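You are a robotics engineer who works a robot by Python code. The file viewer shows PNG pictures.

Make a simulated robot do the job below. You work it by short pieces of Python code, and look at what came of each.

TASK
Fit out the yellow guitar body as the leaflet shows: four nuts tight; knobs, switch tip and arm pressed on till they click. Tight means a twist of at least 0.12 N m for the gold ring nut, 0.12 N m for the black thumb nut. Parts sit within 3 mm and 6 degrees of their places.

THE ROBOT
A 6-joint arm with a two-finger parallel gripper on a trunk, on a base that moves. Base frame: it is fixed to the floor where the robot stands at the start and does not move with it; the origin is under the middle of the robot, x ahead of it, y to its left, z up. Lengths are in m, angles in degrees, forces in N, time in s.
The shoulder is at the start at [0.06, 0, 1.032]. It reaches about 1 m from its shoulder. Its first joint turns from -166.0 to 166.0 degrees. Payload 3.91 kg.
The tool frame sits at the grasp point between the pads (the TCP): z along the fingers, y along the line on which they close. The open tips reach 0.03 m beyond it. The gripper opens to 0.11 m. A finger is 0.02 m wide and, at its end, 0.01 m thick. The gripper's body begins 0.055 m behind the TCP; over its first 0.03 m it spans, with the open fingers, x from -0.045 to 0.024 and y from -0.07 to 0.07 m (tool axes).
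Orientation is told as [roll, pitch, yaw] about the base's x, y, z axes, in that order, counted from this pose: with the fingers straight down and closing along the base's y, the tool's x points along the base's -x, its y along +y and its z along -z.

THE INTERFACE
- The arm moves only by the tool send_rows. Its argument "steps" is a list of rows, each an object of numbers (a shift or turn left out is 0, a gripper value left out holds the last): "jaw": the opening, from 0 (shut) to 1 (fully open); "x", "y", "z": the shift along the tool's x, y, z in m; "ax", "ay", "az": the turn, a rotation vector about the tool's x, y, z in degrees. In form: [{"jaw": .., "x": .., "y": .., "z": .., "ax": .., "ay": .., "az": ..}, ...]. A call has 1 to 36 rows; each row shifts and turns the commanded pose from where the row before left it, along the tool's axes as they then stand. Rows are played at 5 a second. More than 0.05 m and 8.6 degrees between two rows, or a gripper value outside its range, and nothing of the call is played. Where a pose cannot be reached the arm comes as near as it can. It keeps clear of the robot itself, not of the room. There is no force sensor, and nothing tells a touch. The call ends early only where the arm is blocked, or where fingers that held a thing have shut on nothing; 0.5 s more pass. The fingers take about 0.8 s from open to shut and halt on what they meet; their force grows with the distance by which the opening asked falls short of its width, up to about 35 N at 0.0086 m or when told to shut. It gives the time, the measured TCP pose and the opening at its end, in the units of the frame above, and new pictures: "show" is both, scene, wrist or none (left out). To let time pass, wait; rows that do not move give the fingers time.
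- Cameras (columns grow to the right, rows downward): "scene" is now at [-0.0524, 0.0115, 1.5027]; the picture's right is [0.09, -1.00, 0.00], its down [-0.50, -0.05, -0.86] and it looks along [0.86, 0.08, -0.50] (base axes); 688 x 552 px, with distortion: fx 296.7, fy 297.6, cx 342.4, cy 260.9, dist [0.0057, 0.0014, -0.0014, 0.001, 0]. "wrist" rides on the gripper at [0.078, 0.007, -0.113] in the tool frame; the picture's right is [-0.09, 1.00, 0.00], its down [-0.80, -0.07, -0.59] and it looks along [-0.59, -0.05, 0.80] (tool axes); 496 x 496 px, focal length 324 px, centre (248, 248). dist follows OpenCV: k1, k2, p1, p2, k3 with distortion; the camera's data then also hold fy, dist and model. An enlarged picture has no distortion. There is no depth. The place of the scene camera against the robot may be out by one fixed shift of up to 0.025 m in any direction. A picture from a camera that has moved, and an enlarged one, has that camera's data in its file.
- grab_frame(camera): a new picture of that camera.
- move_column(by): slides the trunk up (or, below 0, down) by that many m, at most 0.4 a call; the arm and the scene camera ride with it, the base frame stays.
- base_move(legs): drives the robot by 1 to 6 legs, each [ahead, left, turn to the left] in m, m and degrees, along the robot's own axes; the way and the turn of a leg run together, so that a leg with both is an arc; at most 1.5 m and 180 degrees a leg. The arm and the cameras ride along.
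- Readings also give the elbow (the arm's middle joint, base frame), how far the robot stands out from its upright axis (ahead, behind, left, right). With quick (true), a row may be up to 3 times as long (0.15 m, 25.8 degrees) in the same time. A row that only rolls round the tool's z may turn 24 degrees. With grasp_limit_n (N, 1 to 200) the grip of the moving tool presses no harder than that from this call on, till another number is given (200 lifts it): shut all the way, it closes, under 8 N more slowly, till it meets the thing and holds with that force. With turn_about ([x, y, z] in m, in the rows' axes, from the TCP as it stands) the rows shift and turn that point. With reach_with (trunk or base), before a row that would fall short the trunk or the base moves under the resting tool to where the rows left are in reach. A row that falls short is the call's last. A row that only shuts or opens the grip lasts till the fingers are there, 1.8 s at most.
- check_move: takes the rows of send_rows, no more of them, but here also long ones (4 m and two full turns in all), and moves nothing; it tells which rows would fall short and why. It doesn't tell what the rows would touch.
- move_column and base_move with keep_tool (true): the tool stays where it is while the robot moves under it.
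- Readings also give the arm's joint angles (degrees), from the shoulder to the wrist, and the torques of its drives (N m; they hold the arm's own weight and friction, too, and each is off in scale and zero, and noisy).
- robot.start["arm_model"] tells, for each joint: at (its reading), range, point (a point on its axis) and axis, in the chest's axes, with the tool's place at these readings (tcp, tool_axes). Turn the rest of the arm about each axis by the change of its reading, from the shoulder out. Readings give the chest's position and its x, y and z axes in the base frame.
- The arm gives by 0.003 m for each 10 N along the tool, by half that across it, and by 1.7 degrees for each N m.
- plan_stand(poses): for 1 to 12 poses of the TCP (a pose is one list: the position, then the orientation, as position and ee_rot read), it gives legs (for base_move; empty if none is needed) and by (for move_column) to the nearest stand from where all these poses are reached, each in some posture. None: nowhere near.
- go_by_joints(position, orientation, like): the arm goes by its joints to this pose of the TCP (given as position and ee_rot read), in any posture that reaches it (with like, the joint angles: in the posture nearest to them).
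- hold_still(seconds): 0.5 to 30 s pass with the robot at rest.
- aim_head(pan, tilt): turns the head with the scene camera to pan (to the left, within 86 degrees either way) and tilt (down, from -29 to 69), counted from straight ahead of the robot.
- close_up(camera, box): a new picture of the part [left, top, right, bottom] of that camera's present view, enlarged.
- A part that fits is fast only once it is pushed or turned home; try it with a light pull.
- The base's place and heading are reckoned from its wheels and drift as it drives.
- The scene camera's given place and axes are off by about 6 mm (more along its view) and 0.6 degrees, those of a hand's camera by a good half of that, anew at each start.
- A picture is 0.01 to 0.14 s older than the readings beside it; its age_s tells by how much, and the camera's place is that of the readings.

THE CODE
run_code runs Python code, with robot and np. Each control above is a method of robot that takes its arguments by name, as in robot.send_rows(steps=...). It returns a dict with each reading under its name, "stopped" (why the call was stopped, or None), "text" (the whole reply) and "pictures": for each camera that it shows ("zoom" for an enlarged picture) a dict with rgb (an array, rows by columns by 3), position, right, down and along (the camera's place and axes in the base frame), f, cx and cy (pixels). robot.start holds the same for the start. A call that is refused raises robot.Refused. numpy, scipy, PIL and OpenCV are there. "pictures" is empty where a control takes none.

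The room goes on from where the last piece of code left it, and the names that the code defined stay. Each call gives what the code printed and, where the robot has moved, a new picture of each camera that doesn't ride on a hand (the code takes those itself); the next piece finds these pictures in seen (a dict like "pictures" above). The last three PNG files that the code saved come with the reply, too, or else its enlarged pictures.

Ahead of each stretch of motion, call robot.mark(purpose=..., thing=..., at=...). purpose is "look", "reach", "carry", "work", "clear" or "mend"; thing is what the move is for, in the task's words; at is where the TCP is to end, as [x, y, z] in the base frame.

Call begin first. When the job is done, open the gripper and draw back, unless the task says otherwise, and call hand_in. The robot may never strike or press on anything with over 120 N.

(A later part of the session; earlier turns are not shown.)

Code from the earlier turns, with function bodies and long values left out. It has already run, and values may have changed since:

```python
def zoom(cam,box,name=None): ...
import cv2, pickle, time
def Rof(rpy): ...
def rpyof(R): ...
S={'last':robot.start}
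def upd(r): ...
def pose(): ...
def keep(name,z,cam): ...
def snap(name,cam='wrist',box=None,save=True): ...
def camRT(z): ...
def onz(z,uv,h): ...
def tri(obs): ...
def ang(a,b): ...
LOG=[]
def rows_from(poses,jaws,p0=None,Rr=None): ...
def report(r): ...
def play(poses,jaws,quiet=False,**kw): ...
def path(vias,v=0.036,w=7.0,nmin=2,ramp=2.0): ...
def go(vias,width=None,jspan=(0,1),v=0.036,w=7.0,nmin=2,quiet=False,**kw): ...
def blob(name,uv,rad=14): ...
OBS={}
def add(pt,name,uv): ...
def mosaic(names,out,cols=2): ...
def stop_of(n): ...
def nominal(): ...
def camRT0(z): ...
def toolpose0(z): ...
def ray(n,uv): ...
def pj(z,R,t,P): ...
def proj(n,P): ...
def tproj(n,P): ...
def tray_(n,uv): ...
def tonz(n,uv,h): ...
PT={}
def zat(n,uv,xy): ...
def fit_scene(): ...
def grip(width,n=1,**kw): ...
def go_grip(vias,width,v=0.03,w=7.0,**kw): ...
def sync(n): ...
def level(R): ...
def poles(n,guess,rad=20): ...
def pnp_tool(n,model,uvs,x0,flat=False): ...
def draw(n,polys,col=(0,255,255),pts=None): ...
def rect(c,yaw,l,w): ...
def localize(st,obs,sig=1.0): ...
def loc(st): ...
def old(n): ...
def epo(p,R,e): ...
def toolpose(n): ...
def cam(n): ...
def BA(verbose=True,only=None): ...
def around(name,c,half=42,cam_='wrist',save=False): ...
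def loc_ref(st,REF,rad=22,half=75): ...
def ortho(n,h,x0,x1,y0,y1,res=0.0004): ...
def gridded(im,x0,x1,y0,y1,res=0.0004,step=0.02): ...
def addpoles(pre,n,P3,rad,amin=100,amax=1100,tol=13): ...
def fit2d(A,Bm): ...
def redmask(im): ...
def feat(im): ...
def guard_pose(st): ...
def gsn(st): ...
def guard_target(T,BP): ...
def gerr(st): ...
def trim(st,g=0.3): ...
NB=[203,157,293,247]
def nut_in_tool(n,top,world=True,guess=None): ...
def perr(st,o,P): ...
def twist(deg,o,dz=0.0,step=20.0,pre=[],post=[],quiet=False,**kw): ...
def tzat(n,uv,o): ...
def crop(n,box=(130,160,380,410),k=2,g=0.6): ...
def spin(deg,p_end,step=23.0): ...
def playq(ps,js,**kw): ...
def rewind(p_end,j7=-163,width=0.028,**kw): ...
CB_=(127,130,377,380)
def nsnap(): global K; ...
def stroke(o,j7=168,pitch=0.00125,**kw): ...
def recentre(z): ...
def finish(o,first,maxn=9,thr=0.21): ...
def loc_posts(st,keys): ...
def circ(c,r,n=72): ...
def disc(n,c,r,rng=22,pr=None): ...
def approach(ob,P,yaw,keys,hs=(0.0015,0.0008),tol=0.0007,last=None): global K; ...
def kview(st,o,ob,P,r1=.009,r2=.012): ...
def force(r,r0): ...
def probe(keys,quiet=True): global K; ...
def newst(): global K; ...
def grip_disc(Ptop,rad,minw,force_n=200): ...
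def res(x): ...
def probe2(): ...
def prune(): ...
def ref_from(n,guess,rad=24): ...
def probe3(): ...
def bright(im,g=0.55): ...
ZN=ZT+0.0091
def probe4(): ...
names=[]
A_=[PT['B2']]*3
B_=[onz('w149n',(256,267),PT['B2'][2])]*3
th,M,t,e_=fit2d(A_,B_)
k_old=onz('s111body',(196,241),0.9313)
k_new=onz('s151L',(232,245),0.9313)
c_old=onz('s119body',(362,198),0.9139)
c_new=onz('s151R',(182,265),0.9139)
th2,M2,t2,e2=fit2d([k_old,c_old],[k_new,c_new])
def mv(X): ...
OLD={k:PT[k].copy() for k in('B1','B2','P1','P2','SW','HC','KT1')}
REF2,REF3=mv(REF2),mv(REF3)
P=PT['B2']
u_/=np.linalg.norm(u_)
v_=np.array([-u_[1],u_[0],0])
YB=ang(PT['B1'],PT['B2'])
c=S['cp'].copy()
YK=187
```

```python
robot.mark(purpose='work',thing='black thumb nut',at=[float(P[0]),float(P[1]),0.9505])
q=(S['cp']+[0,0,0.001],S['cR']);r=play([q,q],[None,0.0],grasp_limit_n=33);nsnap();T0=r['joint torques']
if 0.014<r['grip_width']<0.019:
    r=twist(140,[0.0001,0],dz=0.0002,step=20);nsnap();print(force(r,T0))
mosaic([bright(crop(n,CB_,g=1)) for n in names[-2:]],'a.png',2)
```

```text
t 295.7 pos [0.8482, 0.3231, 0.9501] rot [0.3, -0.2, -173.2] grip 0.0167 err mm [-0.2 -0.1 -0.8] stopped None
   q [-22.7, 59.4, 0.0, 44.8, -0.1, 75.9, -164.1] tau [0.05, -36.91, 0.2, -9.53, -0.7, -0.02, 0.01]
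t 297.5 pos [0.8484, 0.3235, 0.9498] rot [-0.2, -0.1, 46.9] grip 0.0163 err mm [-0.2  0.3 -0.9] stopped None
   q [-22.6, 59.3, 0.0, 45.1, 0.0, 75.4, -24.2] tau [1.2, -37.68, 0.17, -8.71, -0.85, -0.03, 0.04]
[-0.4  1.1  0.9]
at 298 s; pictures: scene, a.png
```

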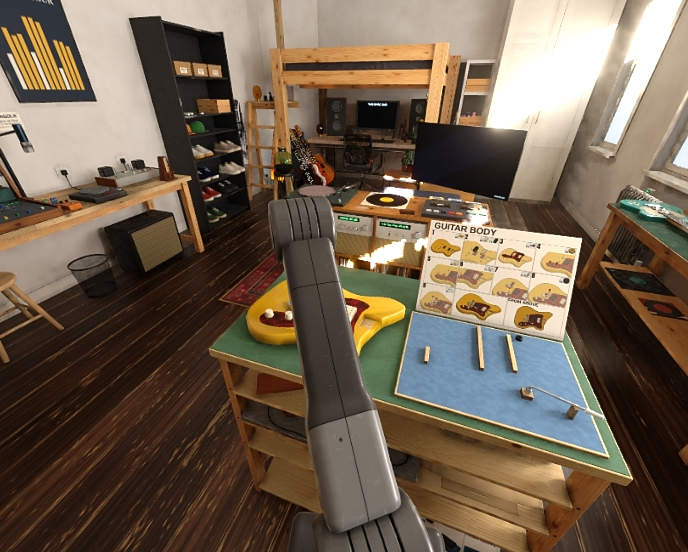

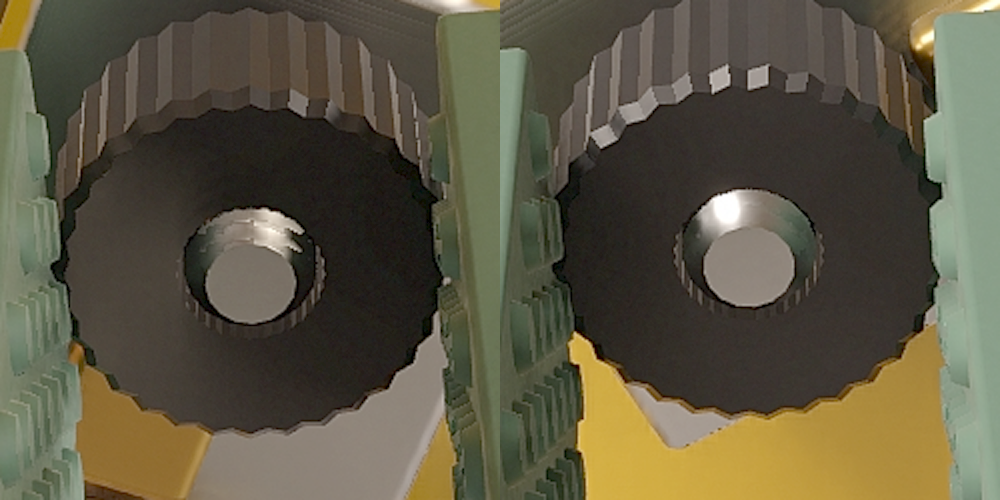

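```python
for i in range(5):
    r=twist(11,[0.0008,0],step=11);nsnap()
    if r['joint torques'][6]>0.2 or r['stopped']: break
mosaic([bright(crop(n,CB_,g=1)) for n in names[-(i+2):]],'a.png',3)
```

```text
t 298.1 pos [0.8481, 0.323, 0.9498] rot [0.0, 0.2, 36.2] grip 0.0158 err mm [-0.6 -0.1 -0.9] stopped None
   q [-22.6, 59.4, 0.0, 44.8, 0.0, 75.9, -13.6] tau [1.6, -37.34, 0.13, -10.03, -0.93, -0.54, 0.17]
t 298.7 pos [0.8487, 0.3233, 0.9498] rot [-0.1, 0.2, 25.4] grip 0.0165 err mm [-0.1  0.3 -0.9] stopped None
   q [-22.6, 59.4, 0.0, 44.7, 0.0, 75.9, -2.8] tau [1.33, -36.86, 0.17, -8.89, -0.81, 0.16, 0.26]
at 299 s; pictures: scene, a.png
```

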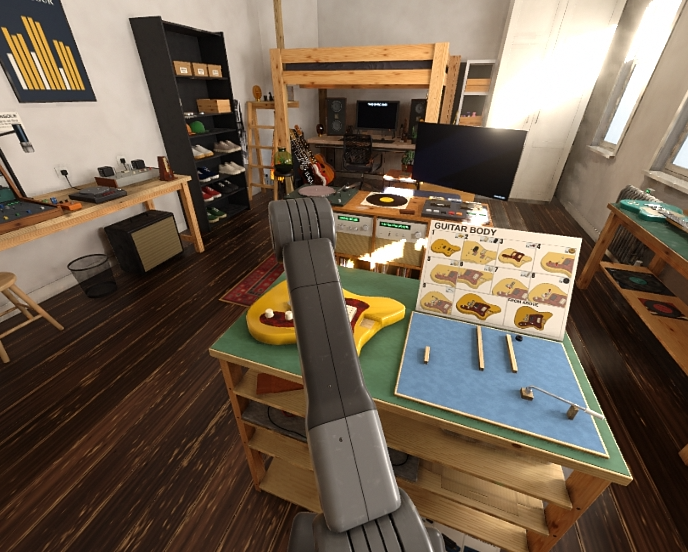

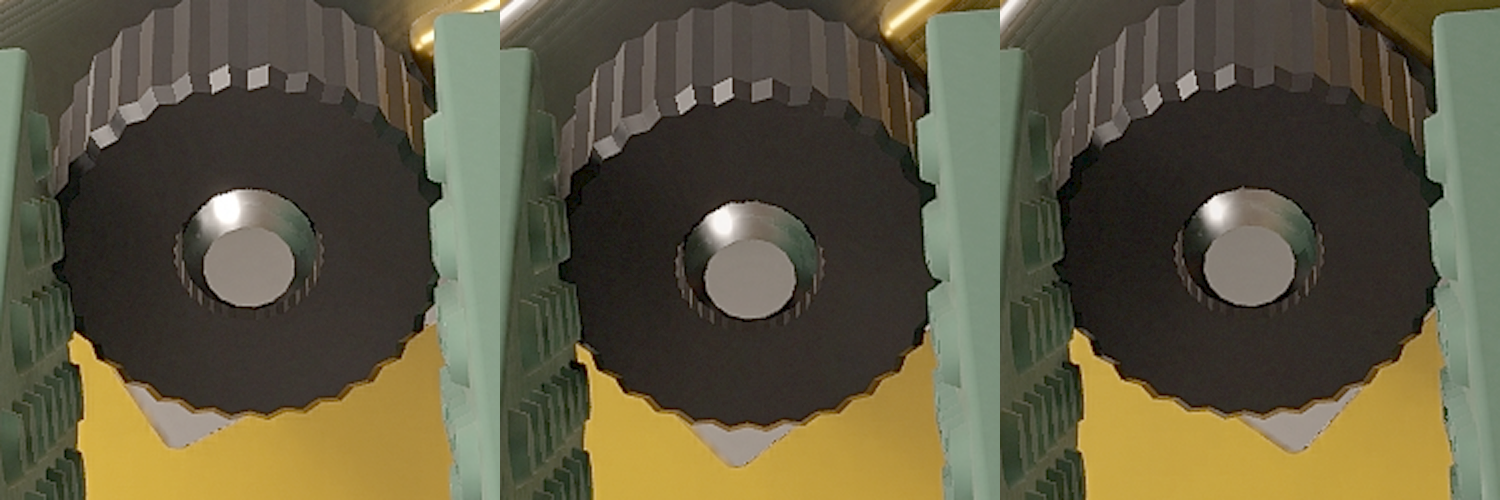

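```python
robot.mark(purpose='clear',thing='black thumb nut',at=[float(P[0]),float(P[1]),0.98])
q=(S['cp'],S['cR']);ps=path([(S['cp']+[0,0,0.03],None)],v=0.025)
r=play([q]+ps,[0.028/0.11]+[None]*len(ps))
last=newst();loc_posts(last,('B1','B2'));trim(last,0.3);around(last+'C',proj(last,PT['HC']));stA=last
N=onz('w130n',(259.5,276),ZN)
robot.mark(purpose='reach',thing='black thumb nut',at=[float(N[0]),float(N[1]),0.902])
r=go([((0.785,0.10,0.992),12),((N[0]-0.002,N[1]+0.04,0.972),-12),((N[0],N[1],0.936),-14)],v=0.042)
last=newst();snap(last);around(last+'a',proj(last,N));print(stA,last)
mosaic([draw(bright(last+'a'),[proj(last+'a',circ(N,.0033))]),draw(stA+'C',[proj(stA+'C',circ(PT['HC'],.0035))]),draw(stA+'B1',[proj(stA+'B1',circ(PT['B1'],.002))])],'a.png',3);snap('s158body','scene',[245,270,410,380])
```

```text
t 300.2 pos [0.8494, 0.3221, 0.9806] rot [-0.2, -0.4, 24.8] grip 0.0284 err mm [ 0.6 -0.9 -0.1] stopped None
   q [-22.6, 57.6, 0.0, 43.4, -0.2, 78.6, -2.2] tau [0.49, -36.18, 0.2, -9.42, -0.69, 0.11, -0.04]
B1 [-3.2 -7.2] 15.9
B2 [ 0.5 -5.8] 30.6
loc w157 [ 0.33  0.18  0.49  0.17  0.14 -0.91] [ 1.   0.4 -1.2  0. ]
t 305.0 pos [0.7508, -0.3071, 0.9368] rot [0.0, 0.2, -13.7] grip 0.0284 err mm [-0.7 -0.8  0.8] stopped None
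   q [32.0, 62.6, 0.0, 40.7, -0.1, 76.9, -18.3] tau [-0.21, -37.95, 0.17, -9.37, -0.71, 0.09, 0.05]
w157 w158
at 305 s; pictures: scene, w158.png, a.png, s158body.png
```

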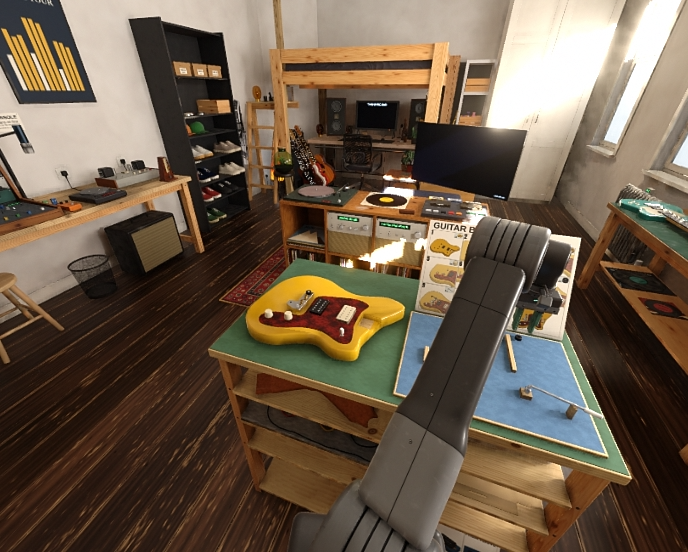

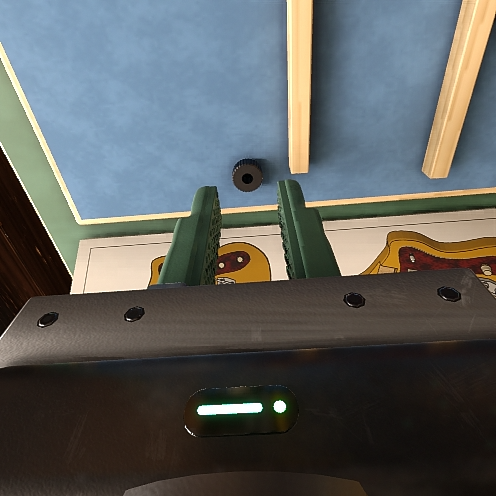

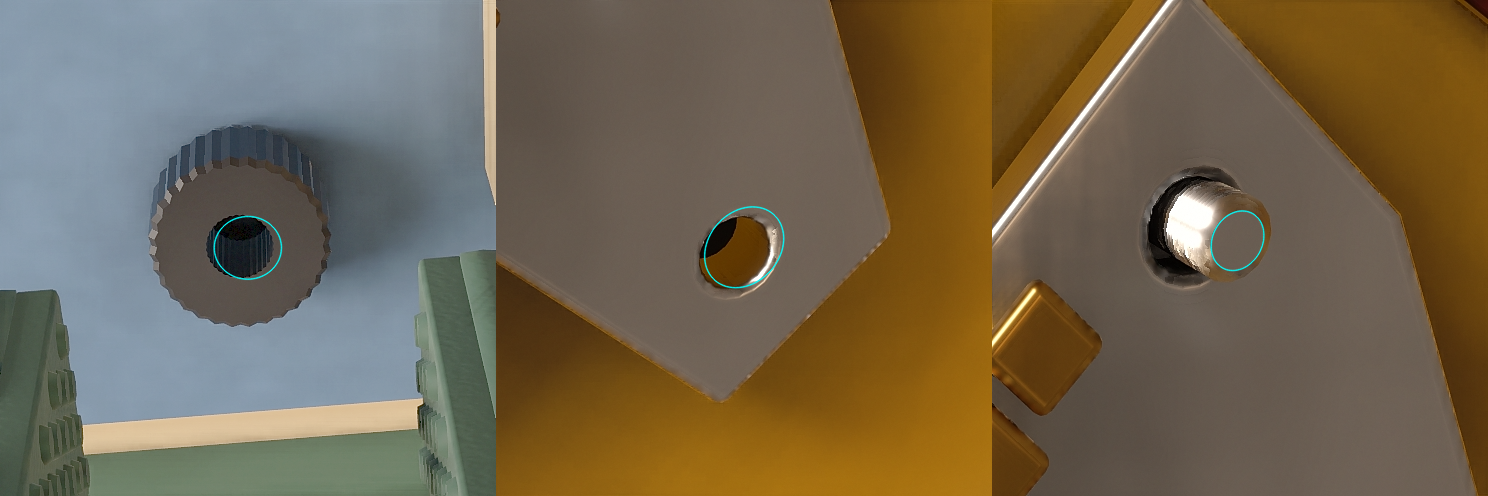

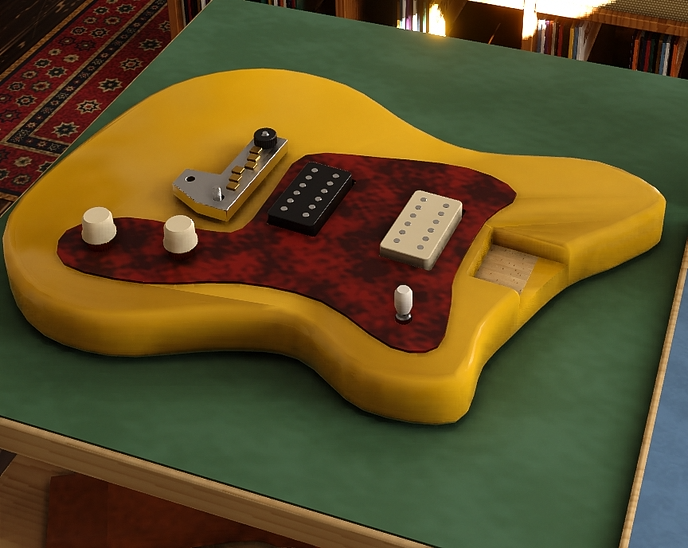

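```python
add('HC','w157C',(245,255.5))
N=onz('w158a',(240,246),ZN);around('w158r',(298,165));mosaic(['w158r'],'a.png',1)
cr=[onz('w158',uv,0.881) for uv in[(289.5,172.5),(308.5,171.5),(288,100)]]
la,lb=onz('w158',(80,240),0.868),onz('w158',(490,209),0.868);dl=(lb-la)/np.linalg.norm(lb-la);nl=np.array([dl[1],-dl[0],0]);print(N,(la-N)@nl)
for yaw in(-14,-25,-34,-40):
    R=Rof([0,0,yaw]);print(yaw,[((c-N)@R*1e3)[:2].round(1) for c in cr],'body reach',max((R@np.array([x,y,0]))@nl for x in(-.045,.024) for y in(-.07,.07)).round(3))
```

```text
[ 0.751  -0.3069  0.8779] 0.03953226761169566
-14 [array([ 3.1, 24. ]), array([ 2.8, 34.6]), array([41.1, 23.5])] body reach 0.045
-25 [array([ 7.6, 23. ]), array([ 9.4, 33.5]), array([44.9, 15.3])] body reach 0.058
-34 [array([11.1, 21.5]), array([14.5, 31.6]), array([46.7,  8. ])] body reach 0.066
-40 [array([13.3, 20.2]), array([17.7, 29.9]), array([47.3,  3.1])] body reach 0.071
at 305 s; pictures: a.png
```

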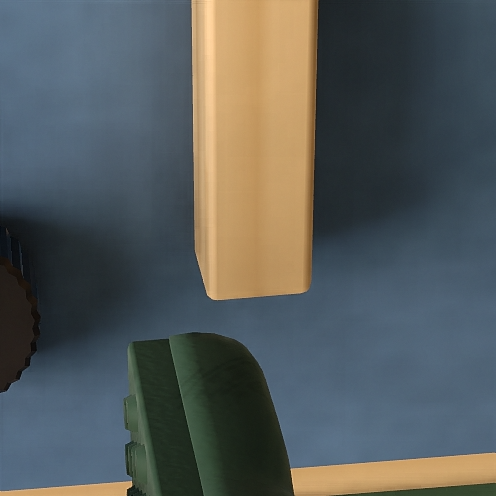

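```python
trim('w158',0.5);Rg=Rof([0,0,-40]);g=N-Rg[:,0]*0.001;g[2]=ZN+0.0242
r=go([(g+[0,0,0.016],-40),(g,-40)],v=0.014,w=8)
last=newst();snap(last+'a','wrist',NB,save=False);snap(last,save=False);print(last,force(r,LOG[-2]['r']['joint torques']))
mosaic([last,draw(bright(last+'a'),[proj(last+'a',circ(N,.0033))])],'a.png',2)
```

```text
t 306.8 pos [0.7528, -0.3079, 0.9012] rot [0.0, 0.0, -40.2] grip 0.0284 err mm [ 1.  -0.3 -0.9] stopped None
   q [32.1, 64.9, 0.0, 41.7, 0.0, 73.3, 8.1] tau [0.27, -38.58, 0.19, -9.24, -0.77, 0.12, -0.03]
w159 [ 0.3  0.2 -0.2]
at 307 s; pictures: scene, a.png
```

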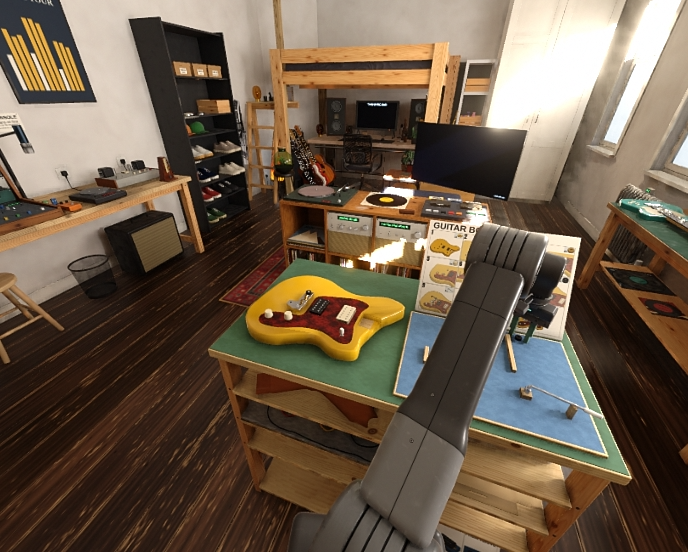

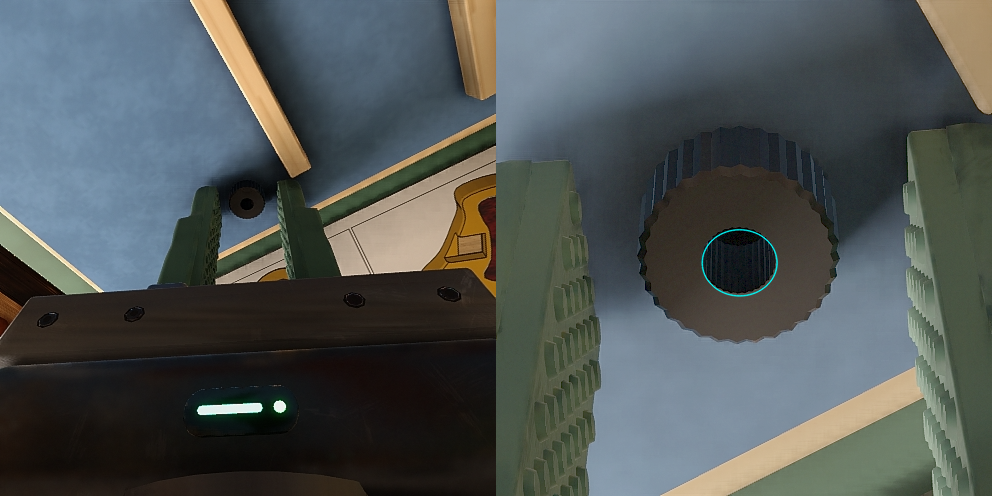

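```python
r=grip(0.0,grasp_limit_n=24);st=newst();snap(st+'a','wrist',NB,save=False)
if r['grip_width']>0.014:
    zt=(toolpose(st+'a')[0][2]+toolpose('w159a')[0][2])/2-ZN;o=tonz('w159a',(243,260),zt);o[1]=0;print(o)
    P=PT['B1'];robot.mark(purpose='carry',thing='black thumb nut',at=[float(P[0]),float(P[1]),0.951])
    YK=193;Rn=Rof([0,0,YK]);ob=o+[0,0,0.009];tgt=P-Rn@ob
    r=go([(S['cp']+[-0.001,0.0,0.045],-38),((0.715,-0.2,0.985),15),((0.715,0.04,0.995),105),(tgt+[-0.015,-0.03,0.031],YK-7),(tgt+[0,0,0.023],YK)],w=8.3,v=0.04)
    last=newst();snap(last,save=False);snap(last+'a','wrist',NB,save=False);around(last+'p',proj(last,P));print(last);perr(last,ob,P)
    mosaic([last,draw(bright(last+'a'),[tproj(last+'a',circ(o,.0033))]),draw(last+'p',[proj(last+'p',circ(P,.002))])],'a.png',3)
```

```text
t 307.8 pos [0.7525, -0.3079, 0.9008] rot [0.1, 0.1, -40.2] grip 0.0168 err mm [ 0.7 -0.3 -1.3] stopped None
   q [32.1, 65.0, 0.0, 41.5, 0.1, 73.5, 8.1] tau [0.34, -38.57, 0.17, -9.17, -0.73, 0.06, 0.0]
[0.0019 0.     0.0234]
t 315.1 pos [0.7769, 0.3457, 0.981] rot [0.2, -0.1, -167.5] grip 0.0168 err mm [ 0.9  0.2 -1.1] stopped None
   q [-27.0, 49.8, 0.0, 58.6, -0.1, 71.7, -165.4] tau [0.27, -33.72, 0.27, -8.71, -0.71, -0.01, 0.01]
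w161
w161 tcp [0.7769 0.3448 0.9815] [   0.2   -0.1 -167.5] part-post mm [ 0.9 -0.8 22.4] cmd err [ 0.9 -0.7 -0.6]
at 315 s; pictures: scene, a.png
```

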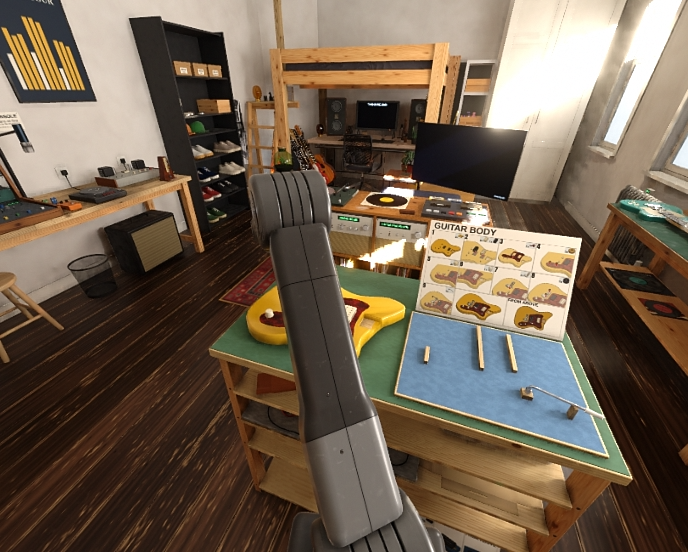

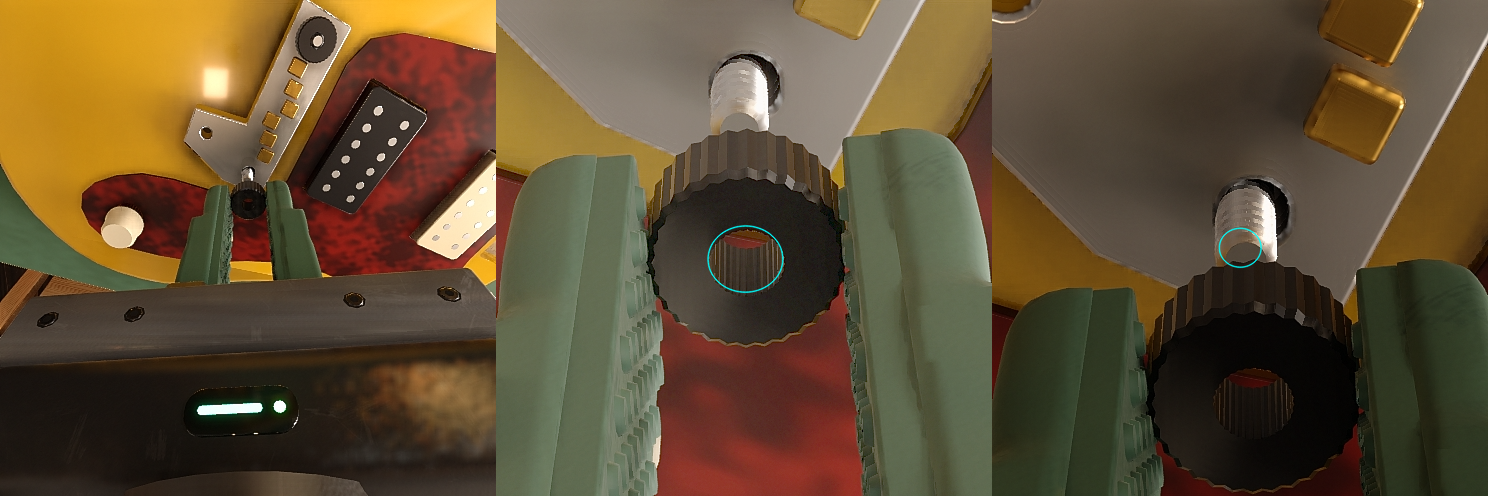

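```python
add('B1','w161p',(254,260));loc('w161');loc_posts('w161',('B2',));loc('w161')
o=tonz('w161a',(251,263),o[2]);ob=o+[0,0,0.009];tgt=P-Rn@ob;perr('w161',ob,P)
around('w161C',proj('w161',PT['HC']));around('w161q',proj('w161',REF3).mean(0),70)
print(REF3.mean(0));REF4=ref_from('w161q',proj('w161q',REF3));T0=S['last']['joint torques']
def probe4():
    st=newst();loc_ref(st,REF4,rad=24,half=85);p,R=toolpose(st);e=p+R@ob-P;F=force(S['last'],T0)
    print(st,'cmd',((S['cp']+S['cR']@ob-P)*1e3).round(1),'is',(e*1e3).round(1),'F',F);snap(st+'a','wrist',NB,save=False);names.append(st+'a');return st,e,F
names=[];trim('w161',0.7)
r=go([(tgt+[0,0,0.0015],YK)],v=0.006,quiet=True);last,e,F=probe4()
if np.linalg.norm(e[:2])<0.0011:
    trim(last,0.6);r=go([(tgt+[0,0,-0.0085],YK)],v=0.003,quiet=True);last,e,F=probe4()
mosaic([bright(crop(n,CB_,g=1)) for n in names]+[draw('w161C',[proj('w161C',circ(PT['HC'],.0035))])],'a.png',3)
```

```text
loc w161 [ 0.87  0.62 -0.44  0.27 -0.39 -0.  ] [-0.4 -0.8]
B2 [-4.2  6.8] 39.4
loc w161 [ 1.29  0.42 -0.14  0.21 -0.5   0.47] [-0.2 -0.7]
loc w161 [ 1.29  0.6   0.25  0.25 -0.64 -0.17] [-1.2  0.3  0.7 -0.8]
w161 tcp [0.7782 0.3454 0.9817] [   0.2   -0.  -167.5] part-post mm [ 1.9 -0.4 22.6] cmd err [ 2.2 -0.1 -0.4]
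[0.7946 0.2794 0.9135]
ref 0.17 [0.7947 0.2793 0.9143]
loc w162 12 [-0.31 -0.38  0.86 -0.44  0.14 -0.01] 0.4
w162 cmd [0.  0.  1.5] is [0.6 0.3 1.8] F [-0.5  0.3  0.8]
loc w163 12 [ 0.27 -0.19  0.37 -0.27 -0.11  0.09] 0.4
w163 cmd [ 0.   0.  -8.5] is [ 0.2 -0.2 -6.8] F [-0.4  1.   2.9]
at 318 s; pictures: scene, a.png
```

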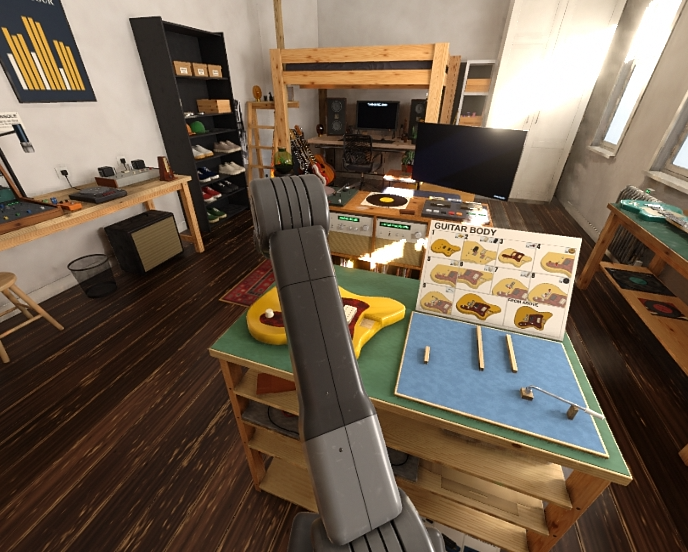

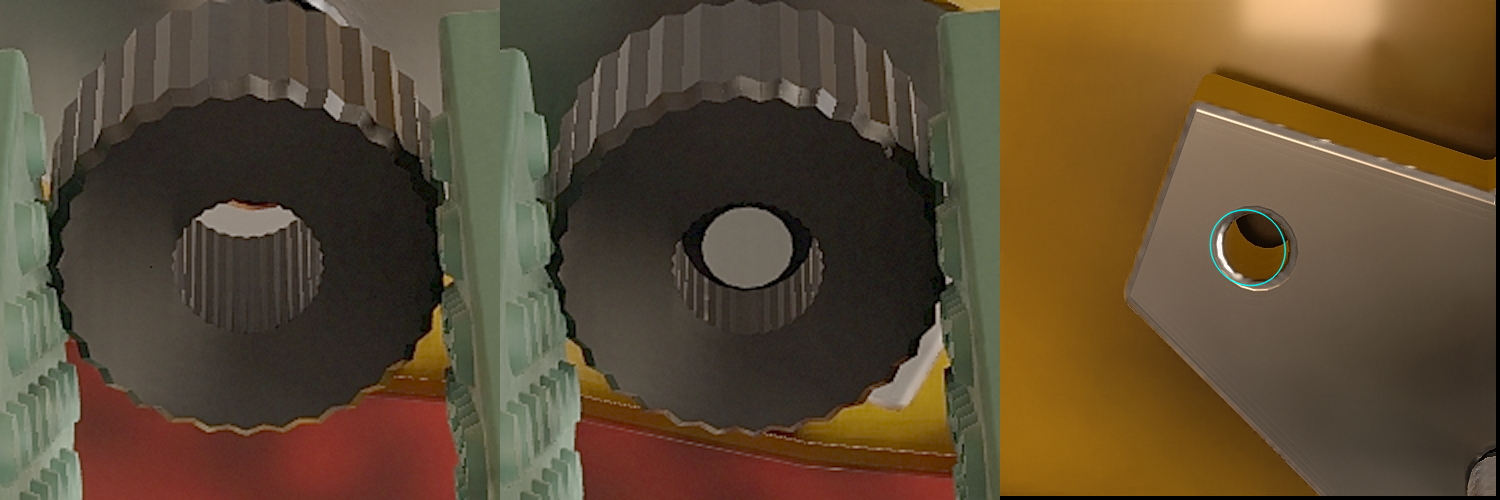

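```python
add('HC','w161C',(255.5,248.5))
robot.mark(purpose='work',thing='black thumb nut',at=[float(P[0]),float(P[1]),0.9505])
def rewind2(p_end,j7=-167,width=0.027,**kw):
    deg=j7-S['last']['joint angles'][6];q=(S['cp'],S['cR']);ps=spin(deg,p_end);n=len(ps)
    ps=[(p+[0,0,0.002*min(1,(i+1)/1.5,(n-1-i)/2)],R) for i,(p,R) in enumerate(ps)]
    r=playq([q]+ps,[width/0.11]+[None]*n,quiet=True);nsnap();n=names[-1]
    c=disc(n,P,0.002);p,R=toolpose(n);ot=tonz(n,c[0],p[2]-P[2]);print('z',p[2].round(4),'post in tool',ot,round(c[1],1))
    if c[1]<6 or np.abs(ot[:2]).max()>0.0028: raise RuntimeError('nut not centred')
    q=(S['cp']+R@np.array([ot[0],ot[1],0])*0.5,S['cR']);r=play([q],[0.0],**kw) if np.abs(ot[:2]).max()<0 else play([(S['cp'],S['cR'])],[0.0],**kw);nsnap()
    if not 0.014<r['grip_width']<0.019: raise RuntimeError('no nut')
    return ot
try:
    r=stroke([o[0],0],pitch=0.0);nsnap();print(force(r,T0))
    for z in(0.9512,0.9510):
        p,R=toolpose(names[-1]);ox=o[0] if z==0.9512 else ot[0]
        c=S['cp']+S['cR']@np.array([ox,0,0])+0.5*(p-S['cp'])
        ot=rewind2([c[0],c[1],z]);r=stroke([ot[0],0],pitch=0.0008);nsnap();print(force(r,T0))
finally:
    mosaic([bright(crop(n,(127,115,377,365),g=1)) for n in names[-6:]],'a.png',3)
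```

```text
t 321.8 pos [0.7774, 0.3445, 0.9494] rot [0.0, -0.3, -141.0] grip 0.016 err mm [ 0.7 -0.6 -1.2] stopped None
   q [-27.0, 51.6, 0.0, 60.5, -0.2, 68.1, 168.0] tau [-0.53, -34.08, 0.24, -10.44, -0.77, -0.85, 0.06]
[-3.  -2.1 -0.7]
z 0.9507 post in tool [-0.0005  0.0005  0.024 ] 36.2
t 327.4 pos [0.78, 0.3465, 0.9507] rot [0.0, 0.1, -165.9] grip 0.0169 err mm [ 1.9  0.4 -0.5] stopped None
   q [-27.0, 51.7, 0.0, 60.3, -0.1, 67.8, -167.0] tau [0.71, -33.15, 0.13, -8.49, -0.92, 0.12, 0.08]
t 331.0 pos [0.7782, 0.3467, 0.9503] rot [-0.1, -0.1, -141.1] grip 0.0169 err mm [ 0.2  0.4 -0.2] stopped None
   q [-27.0, 51.8, 0.0, 60.2, 0.1, 68.1, 168.0] tau [1.98, -35.83, 0.12, -8.55, -1.07, 0.29, 0.03]
[ 0.4  2.2 -1.7]
z 0.9511 post in tool [-0.0002  0.001   0.0244] 35.4
t 336.5 pos [0.7784, 0.3461, 0.9506] rot [0.0, -0.2, -166.1] grip 0.0159 err mm [ 0.8  0.1 -0.4] stopped None
   q [-27.0, 51.8, 0.0, 60.0, 0.1, 68.3, -167.0] tau [1.01, -33.49, 0.13, -8.89, -0.73, 0.12, -0.01]
t 340.2 pos [0.7788, 0.3475, 0.9488] rot [0.0, 0.0, -141.3] grip 0.016 err mm [ 1.2  1.4 -1.5] stopped None
   q [-27.0, 51.8, 0.0, 60.2, 0.0, 68.0, 168.3] tau [0.82, -33.7, 0.12, -8.55, -0.75, -0.03, -0.03]
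[-0.3  0.4  0.7]
at 340 s; pictures: scene, a.png
```

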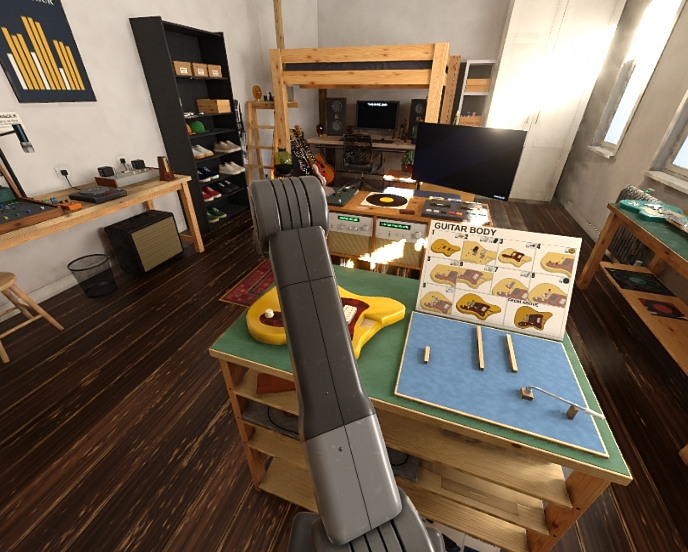

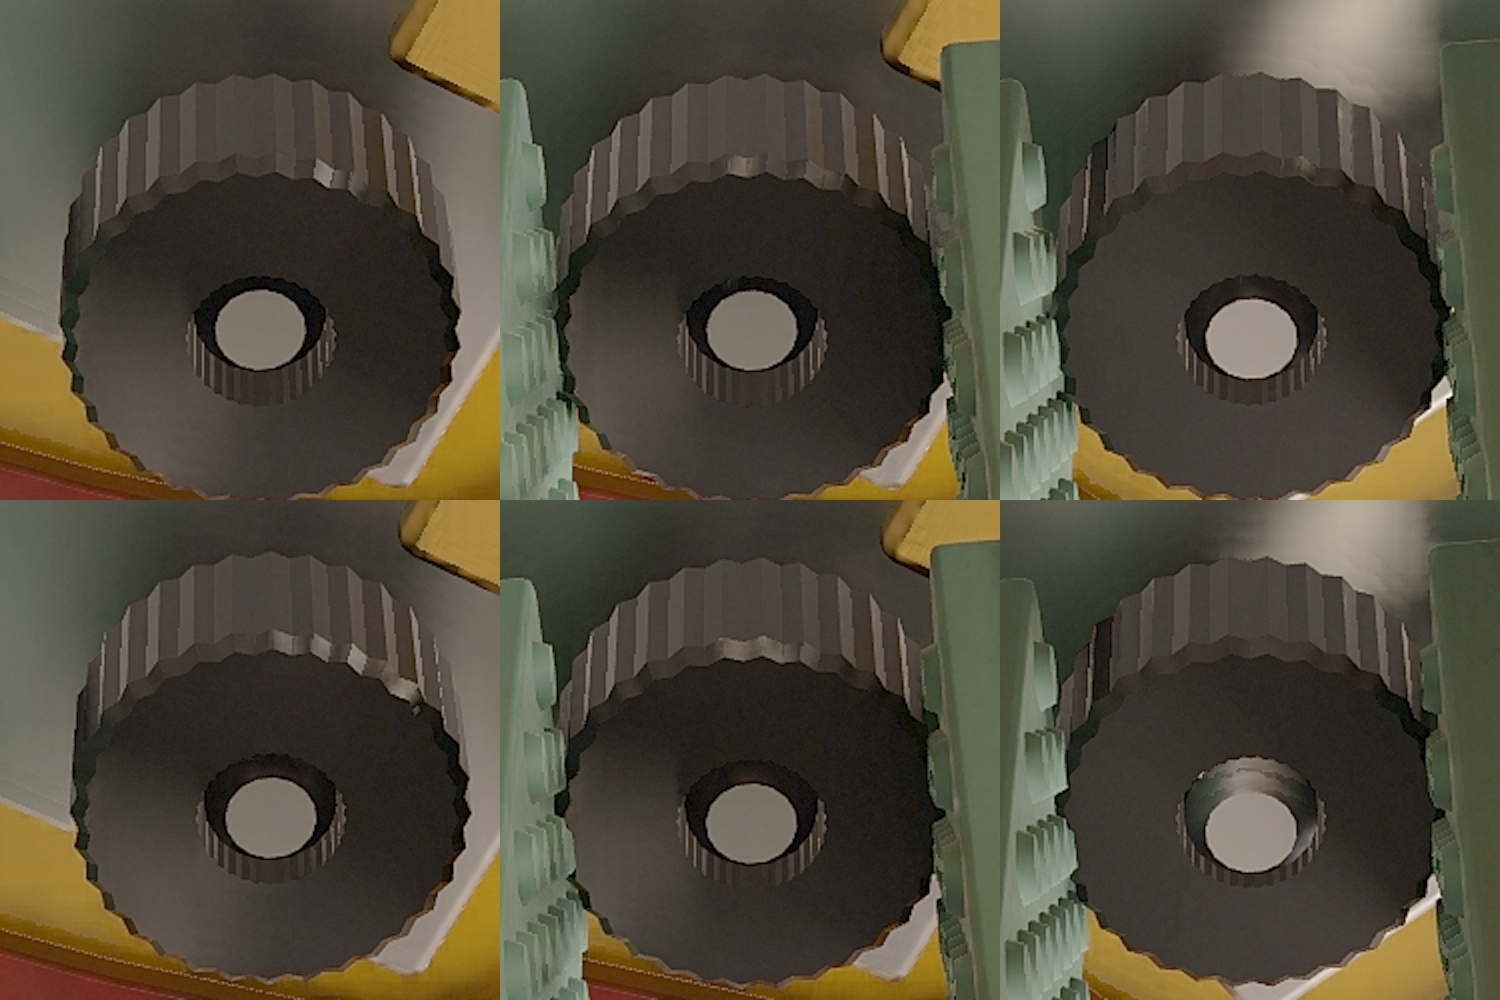

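```python
try:
    ot=rewind2(recentre(0.9512),j7=-70,grasp_limit_n=33)
    r=twist(120,[ot[0],0],dz=0.0002,step=20);nsnap()
    for i in range(8):
        if r['joint torques'][6]>0.2 or r['stopped']: break
        r=twist(11,[ot[0],0],step=11);nsnap()
finally:
    mosaic([bright(crop(n,(127,115,377,365),g=1)) for n in names[-3:]],'a.png',3)
```

```text
z 0.9511 post in tool [0.0006 0.0001 0.0245] 32.1
t 344.2 pos [0.7775, 0.3465, 0.9519] rot [0.3, 0.2, 97.1] grip 0.0165 err mm [-0.3 -0.   0.7] stopped None
   q [-27.0, 51.7, 0.0, 60.2, -0.1, 68.2, -70.0] tau [0.32, -33.59, 0.16, -8.41, -0.71, 0.07, 0.04]
t 346.0 pos [0.7781, 0.3464, 0.9496] rot [-0.4, 0.1, -22.2] grip 0.0158 err mm [-0.3  0.7 -1.4] stopped None
   q [-27.0, 51.8, 0.0, 60.0, -0.2, 68.4, 49.4] tau [0.52, -36.79, 0.16, -9.61, -0.6, -0.15, 0.12]
t 347.0 pos [0.778, 0.3462, 0.9497] rot [-0.4, -0.1, -33.6] grip 0.016 err mm [-0.3  0.5 -1.3] stopped None
   q [-27.0, 51.8, 0.0, 60.0, -0.3, 68.3, 60.5] tau [0.64, -36.62, 0.21, -9.67, -0.85, -0.45, 0.32]
at 347 s; pictures: scene, a.png
```

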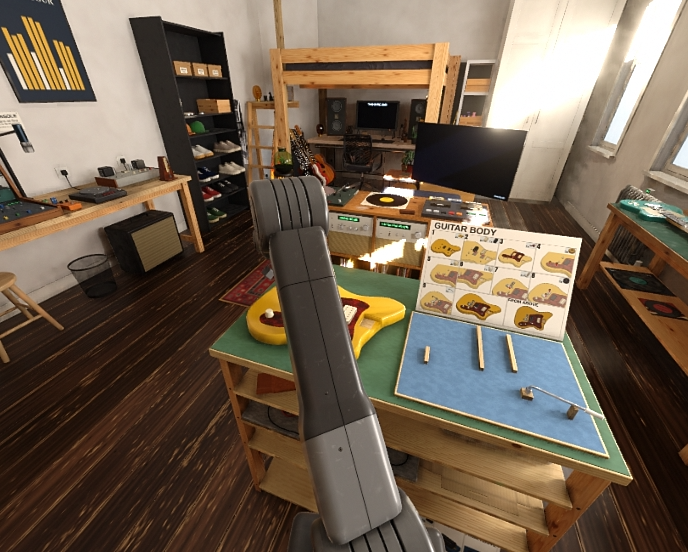

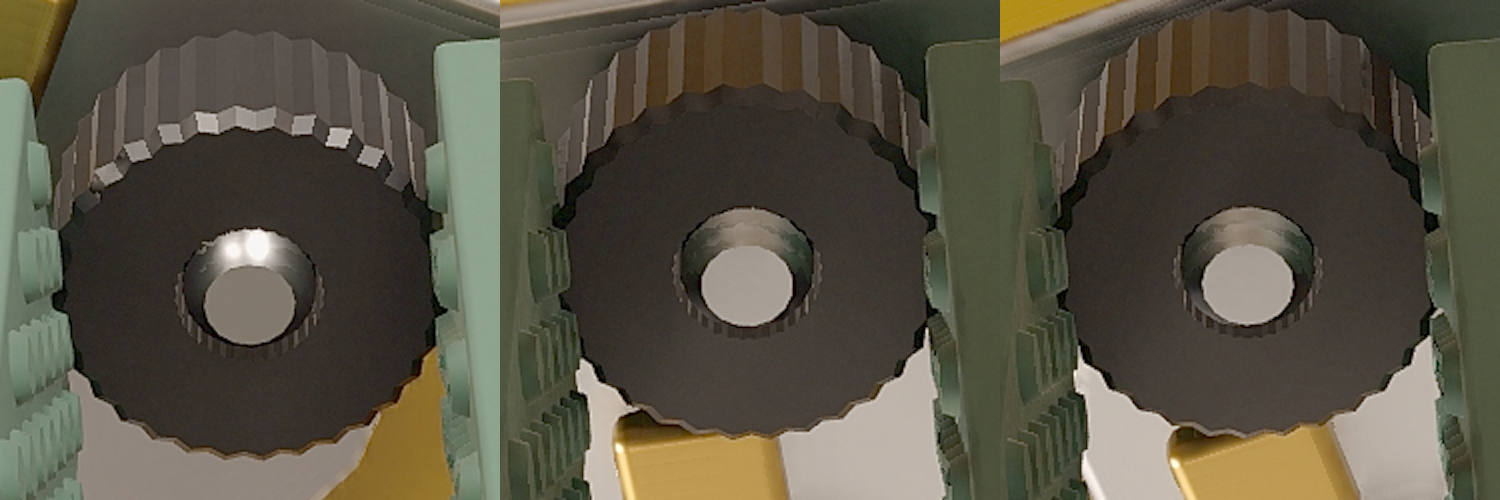

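```python
robot.mark(purpose='clear',thing='black thumb nut',at=[float(P[0]),float(P[1]),0.985])
q=(S['cp'],S['cR']);ps=path([(S['cp']+[0,0,0.034],None)],v=0.025)
r=play([q]+ps,[0.028/0.11]+[None]*len(ps))
last=newst();loc_posts(last,('B1',));loc_ref(last,REF4);trim(last,0.3);print(last)
z=snap('s180top','scene',[509,299,554,335]);z=snap('s180iso','scene',[452,290,505,326],save=False);z=snap('s180s9','scene',[417,283,460,317],save=False)
mosaic(['s180iso','s180s9'],'b.png');mosaic(['w111h','w111s','w111m','w91h'],'a.png')
```

```text
t 349.0 pos [0.7794, 0.3455, 0.9855] rot [-0.4, -0.1, -33.9] grip 0.0282 err mm [ 1.1 -0.2  0.5] stopped None
   q [-27.0, 49.7, 0.0, 57.9, -0.3, 72.6, 61.1] tau [0.09, -33.28, 0.29, -9.21, -0.76, -0.03, 0.03]
B1 [4.5 2. ] 38.2
loc w175 [-0.37 -0.21 -0.07 -0.1   0.18  0.  ] [-0.3 -0.1]
loc w175 10 [-0.36 -0.3  -0.54  0.11  0.74 -0.09] 17.2
w175
at 349 s; pictures: scene, s180top.png, b.png, a.png
```

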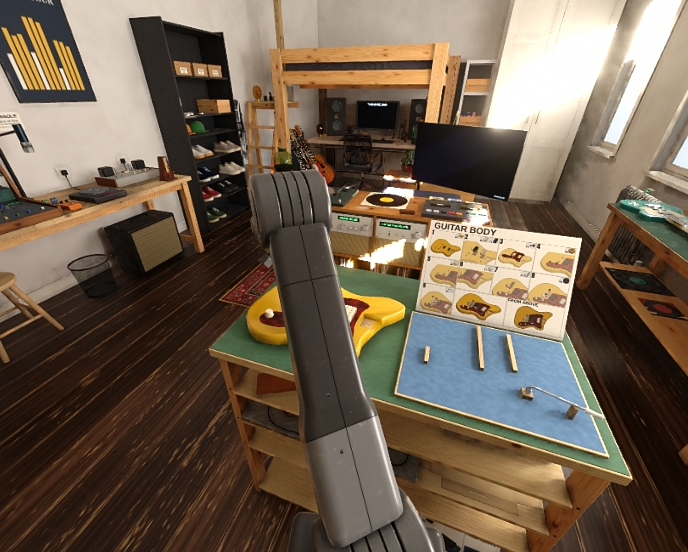

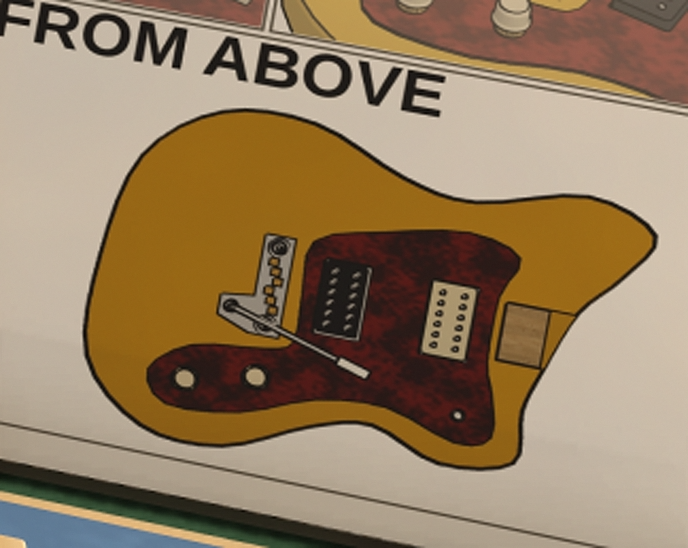

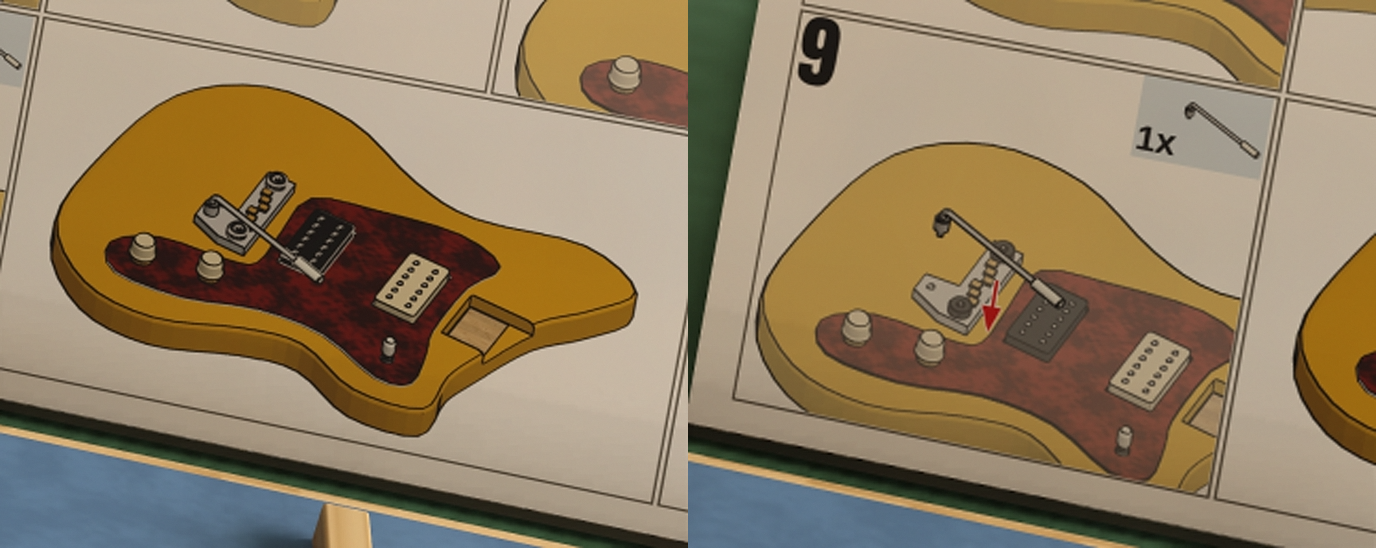

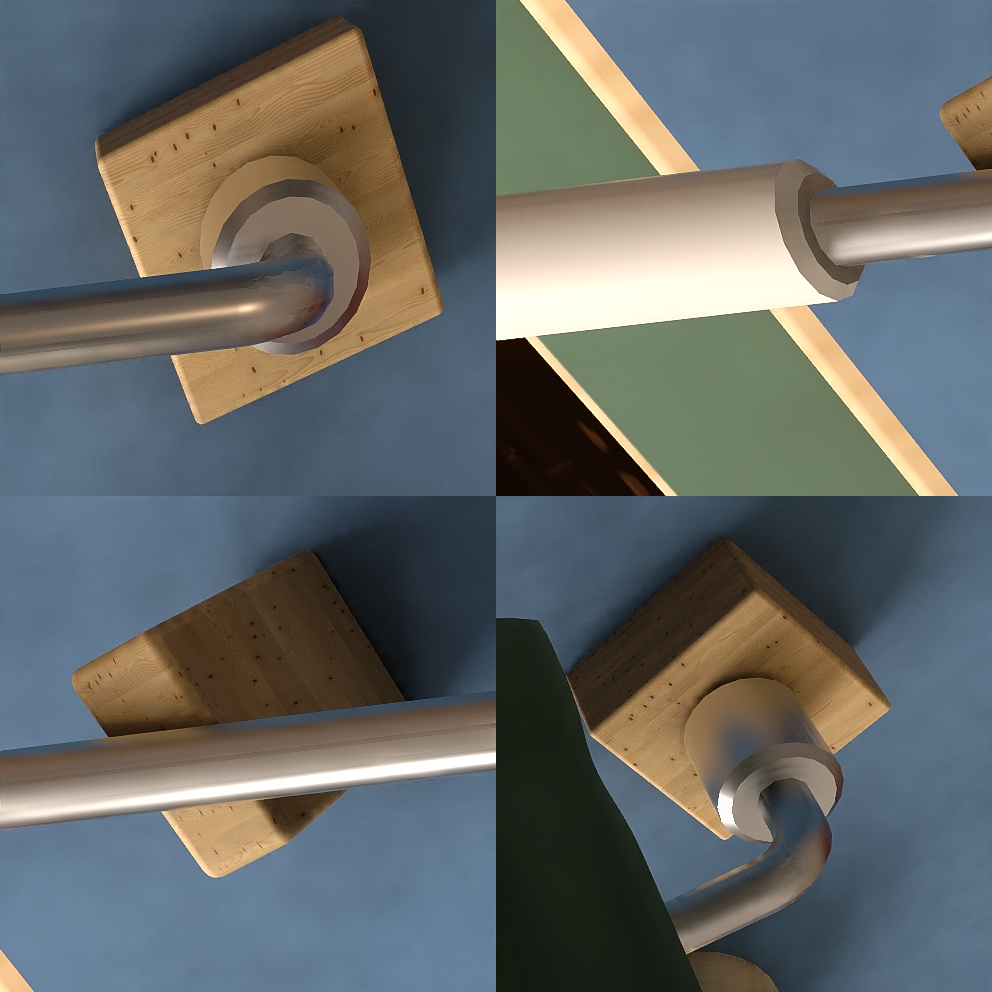

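```python
u_=(PT['B2']-PT['B1']);u_[2]=0;u_/=np.linalg.norm(u_);v_=np.array([-u_[1],u_[0],0])
def bf(X): X=np.atleast_2d(X)-PT['B1'];return np.c_[X@-v_,X@u_,X[:,2]]
W_=bf(np.array([PT['P1']+[0,0,.005],PT['P2']+[0,0,.005],PT['SW']+[0,0,.006],PT['B2'],PT['HC']+[0,0,.018],REF3.mean(0),REF2.mean(0)]))
I_=np.array([(184.5,378),(255,376.5),(458,414.5),(279,247),(230.5,305.5),(343,299),(450,320)])
H,_=cv2.findHomography(I_,W_[:,:2]*1e3);f_=lambda p:cv2.perspectiveTransform(np.array([p],float).reshape(-1,1,2),H)[:,0]
print((f_(I_)-W_[:,:2]*1e3).round(1).tolist())
h_,s_,e_=f_([(230.5,305.5),(339,361),(367,375)]);print(ang(h_,s_),ang(h_,e_),np.linalg.norm(e_-h_))
I2=np.array([(143,241),(211,259),(388.5,339),(277,179),(212,202),(321,240),(411,282)])
A=np.linalg.lstsq(np.c_[W_,np.ones(7)],I2,rcond=None)[0];print((np.c_[W_,np.ones(7)]@A-I2).round(1).tolist())
for a in(-15,-20,-22,-25,-30): print(a,np.r_[W_[4]+[.129*np.cos(np.radians(a)),.129*np.sin(np.radians(a)),.01],1]@A)
HUB,e=tri([('w111h',(294,270)),('w91h',(286,302))]);print('collar top',HUB,e)
print('block top',tri([('w111h',(355,28)),('w91h',(258,93))]),'sleeve',tri([('w111s',(331,230)),('s7tray2',(460,341)),('s16tray2',(417,352))]),tri([('w71b',(252,184)),('s7tray2',(535,373)),('s16tray2',(491,386))]))
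print('HC',tri([(n,OBS['HC'][n]) for n in OBS['HC']]),PT['HC'])
```

```text
[[0.2, 0.2], [-0.4, -0.2], [0.0, -0.1], [-0.4, -0.3], [-0.0, -0.2], [1.0, 0.8], [-0.4, -0.1]]
-18.352723129059356 -18.231398704309296 127.79294237210847
[[0.9, 0.3], [0.1, -0.4], [-0.9, 0.1], [0.4, 0.2], [-0.5, -0.1], [-2.2, -0.1], [2.2, 0.1]]
-15 [321.1812 275.8403]
-20 [312.0633 281.3138]
-22 [308.1956 283.3221]
-25 [302.1724 286.1328]
-30 [291.5837 290.2605]
collar top [ 0.561  -0.2458  0.8956] [0.0003 0.0003]
block top (array([ 0.553 , -0.233 ,  0.8812]), array([0.0002, 0.0002])) sleeve (array([ 0.5085, -0.3313,  0.9076]), array([0.0006, 0.0001, 0.0006])) (array([ 0.4932, -0.3557,  0.9082]), array([0.0002, 0.0004, 0.0002]))
HC (array([0.7983, 0.3714, 0.9169]), array([0.0001, 0.0001])) [0.7978 0.3721 0.9152]
at 349 s; pictures: none, as the robot has not moved
```

```python
PT['HC']=tri([(n,OBS['HC'][n]) for n in OBS['HC']])[0];YA=-121.6
robot.mark(purpose='reach',thing='arm',at=[float(HUB[0]),float(HUB[1]),0.914])
r=go([((0.73,0.2,0.995),-55),((HUB[0]+0.01,HUB[1]+0.03,0.985),-117),((HUB[0],HUB[1],0.955),YA)],v=0.042,w=8)
last=newst();snap(last);around(last+'a',proj(last,HUB));around(last+'b',(255,240));print(last)
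mosaic([draw(last+'a',[proj(last+'a',circ(HUB,.0048))]),last+'b'],'a.png');snap('s176body','scene',[255,275,345,347])
```

```text
t 353.1 pos [0.5602, -0.2485, 0.9537] rot [0.1, -0.1, -121.5] grip 0.0282 err mm [-0.8 -2.7 -1.3] stopped None
   q [38.0, 39.8, 0.0, 82.4, 0.0, 57.7, 83.6] tau [-0.12, -27.86, 0.33, -7.07, -0.7, -0.06, 0.06]
w176
at 353 s; pictures: scene, w176.png, a.png, s176body.png
```

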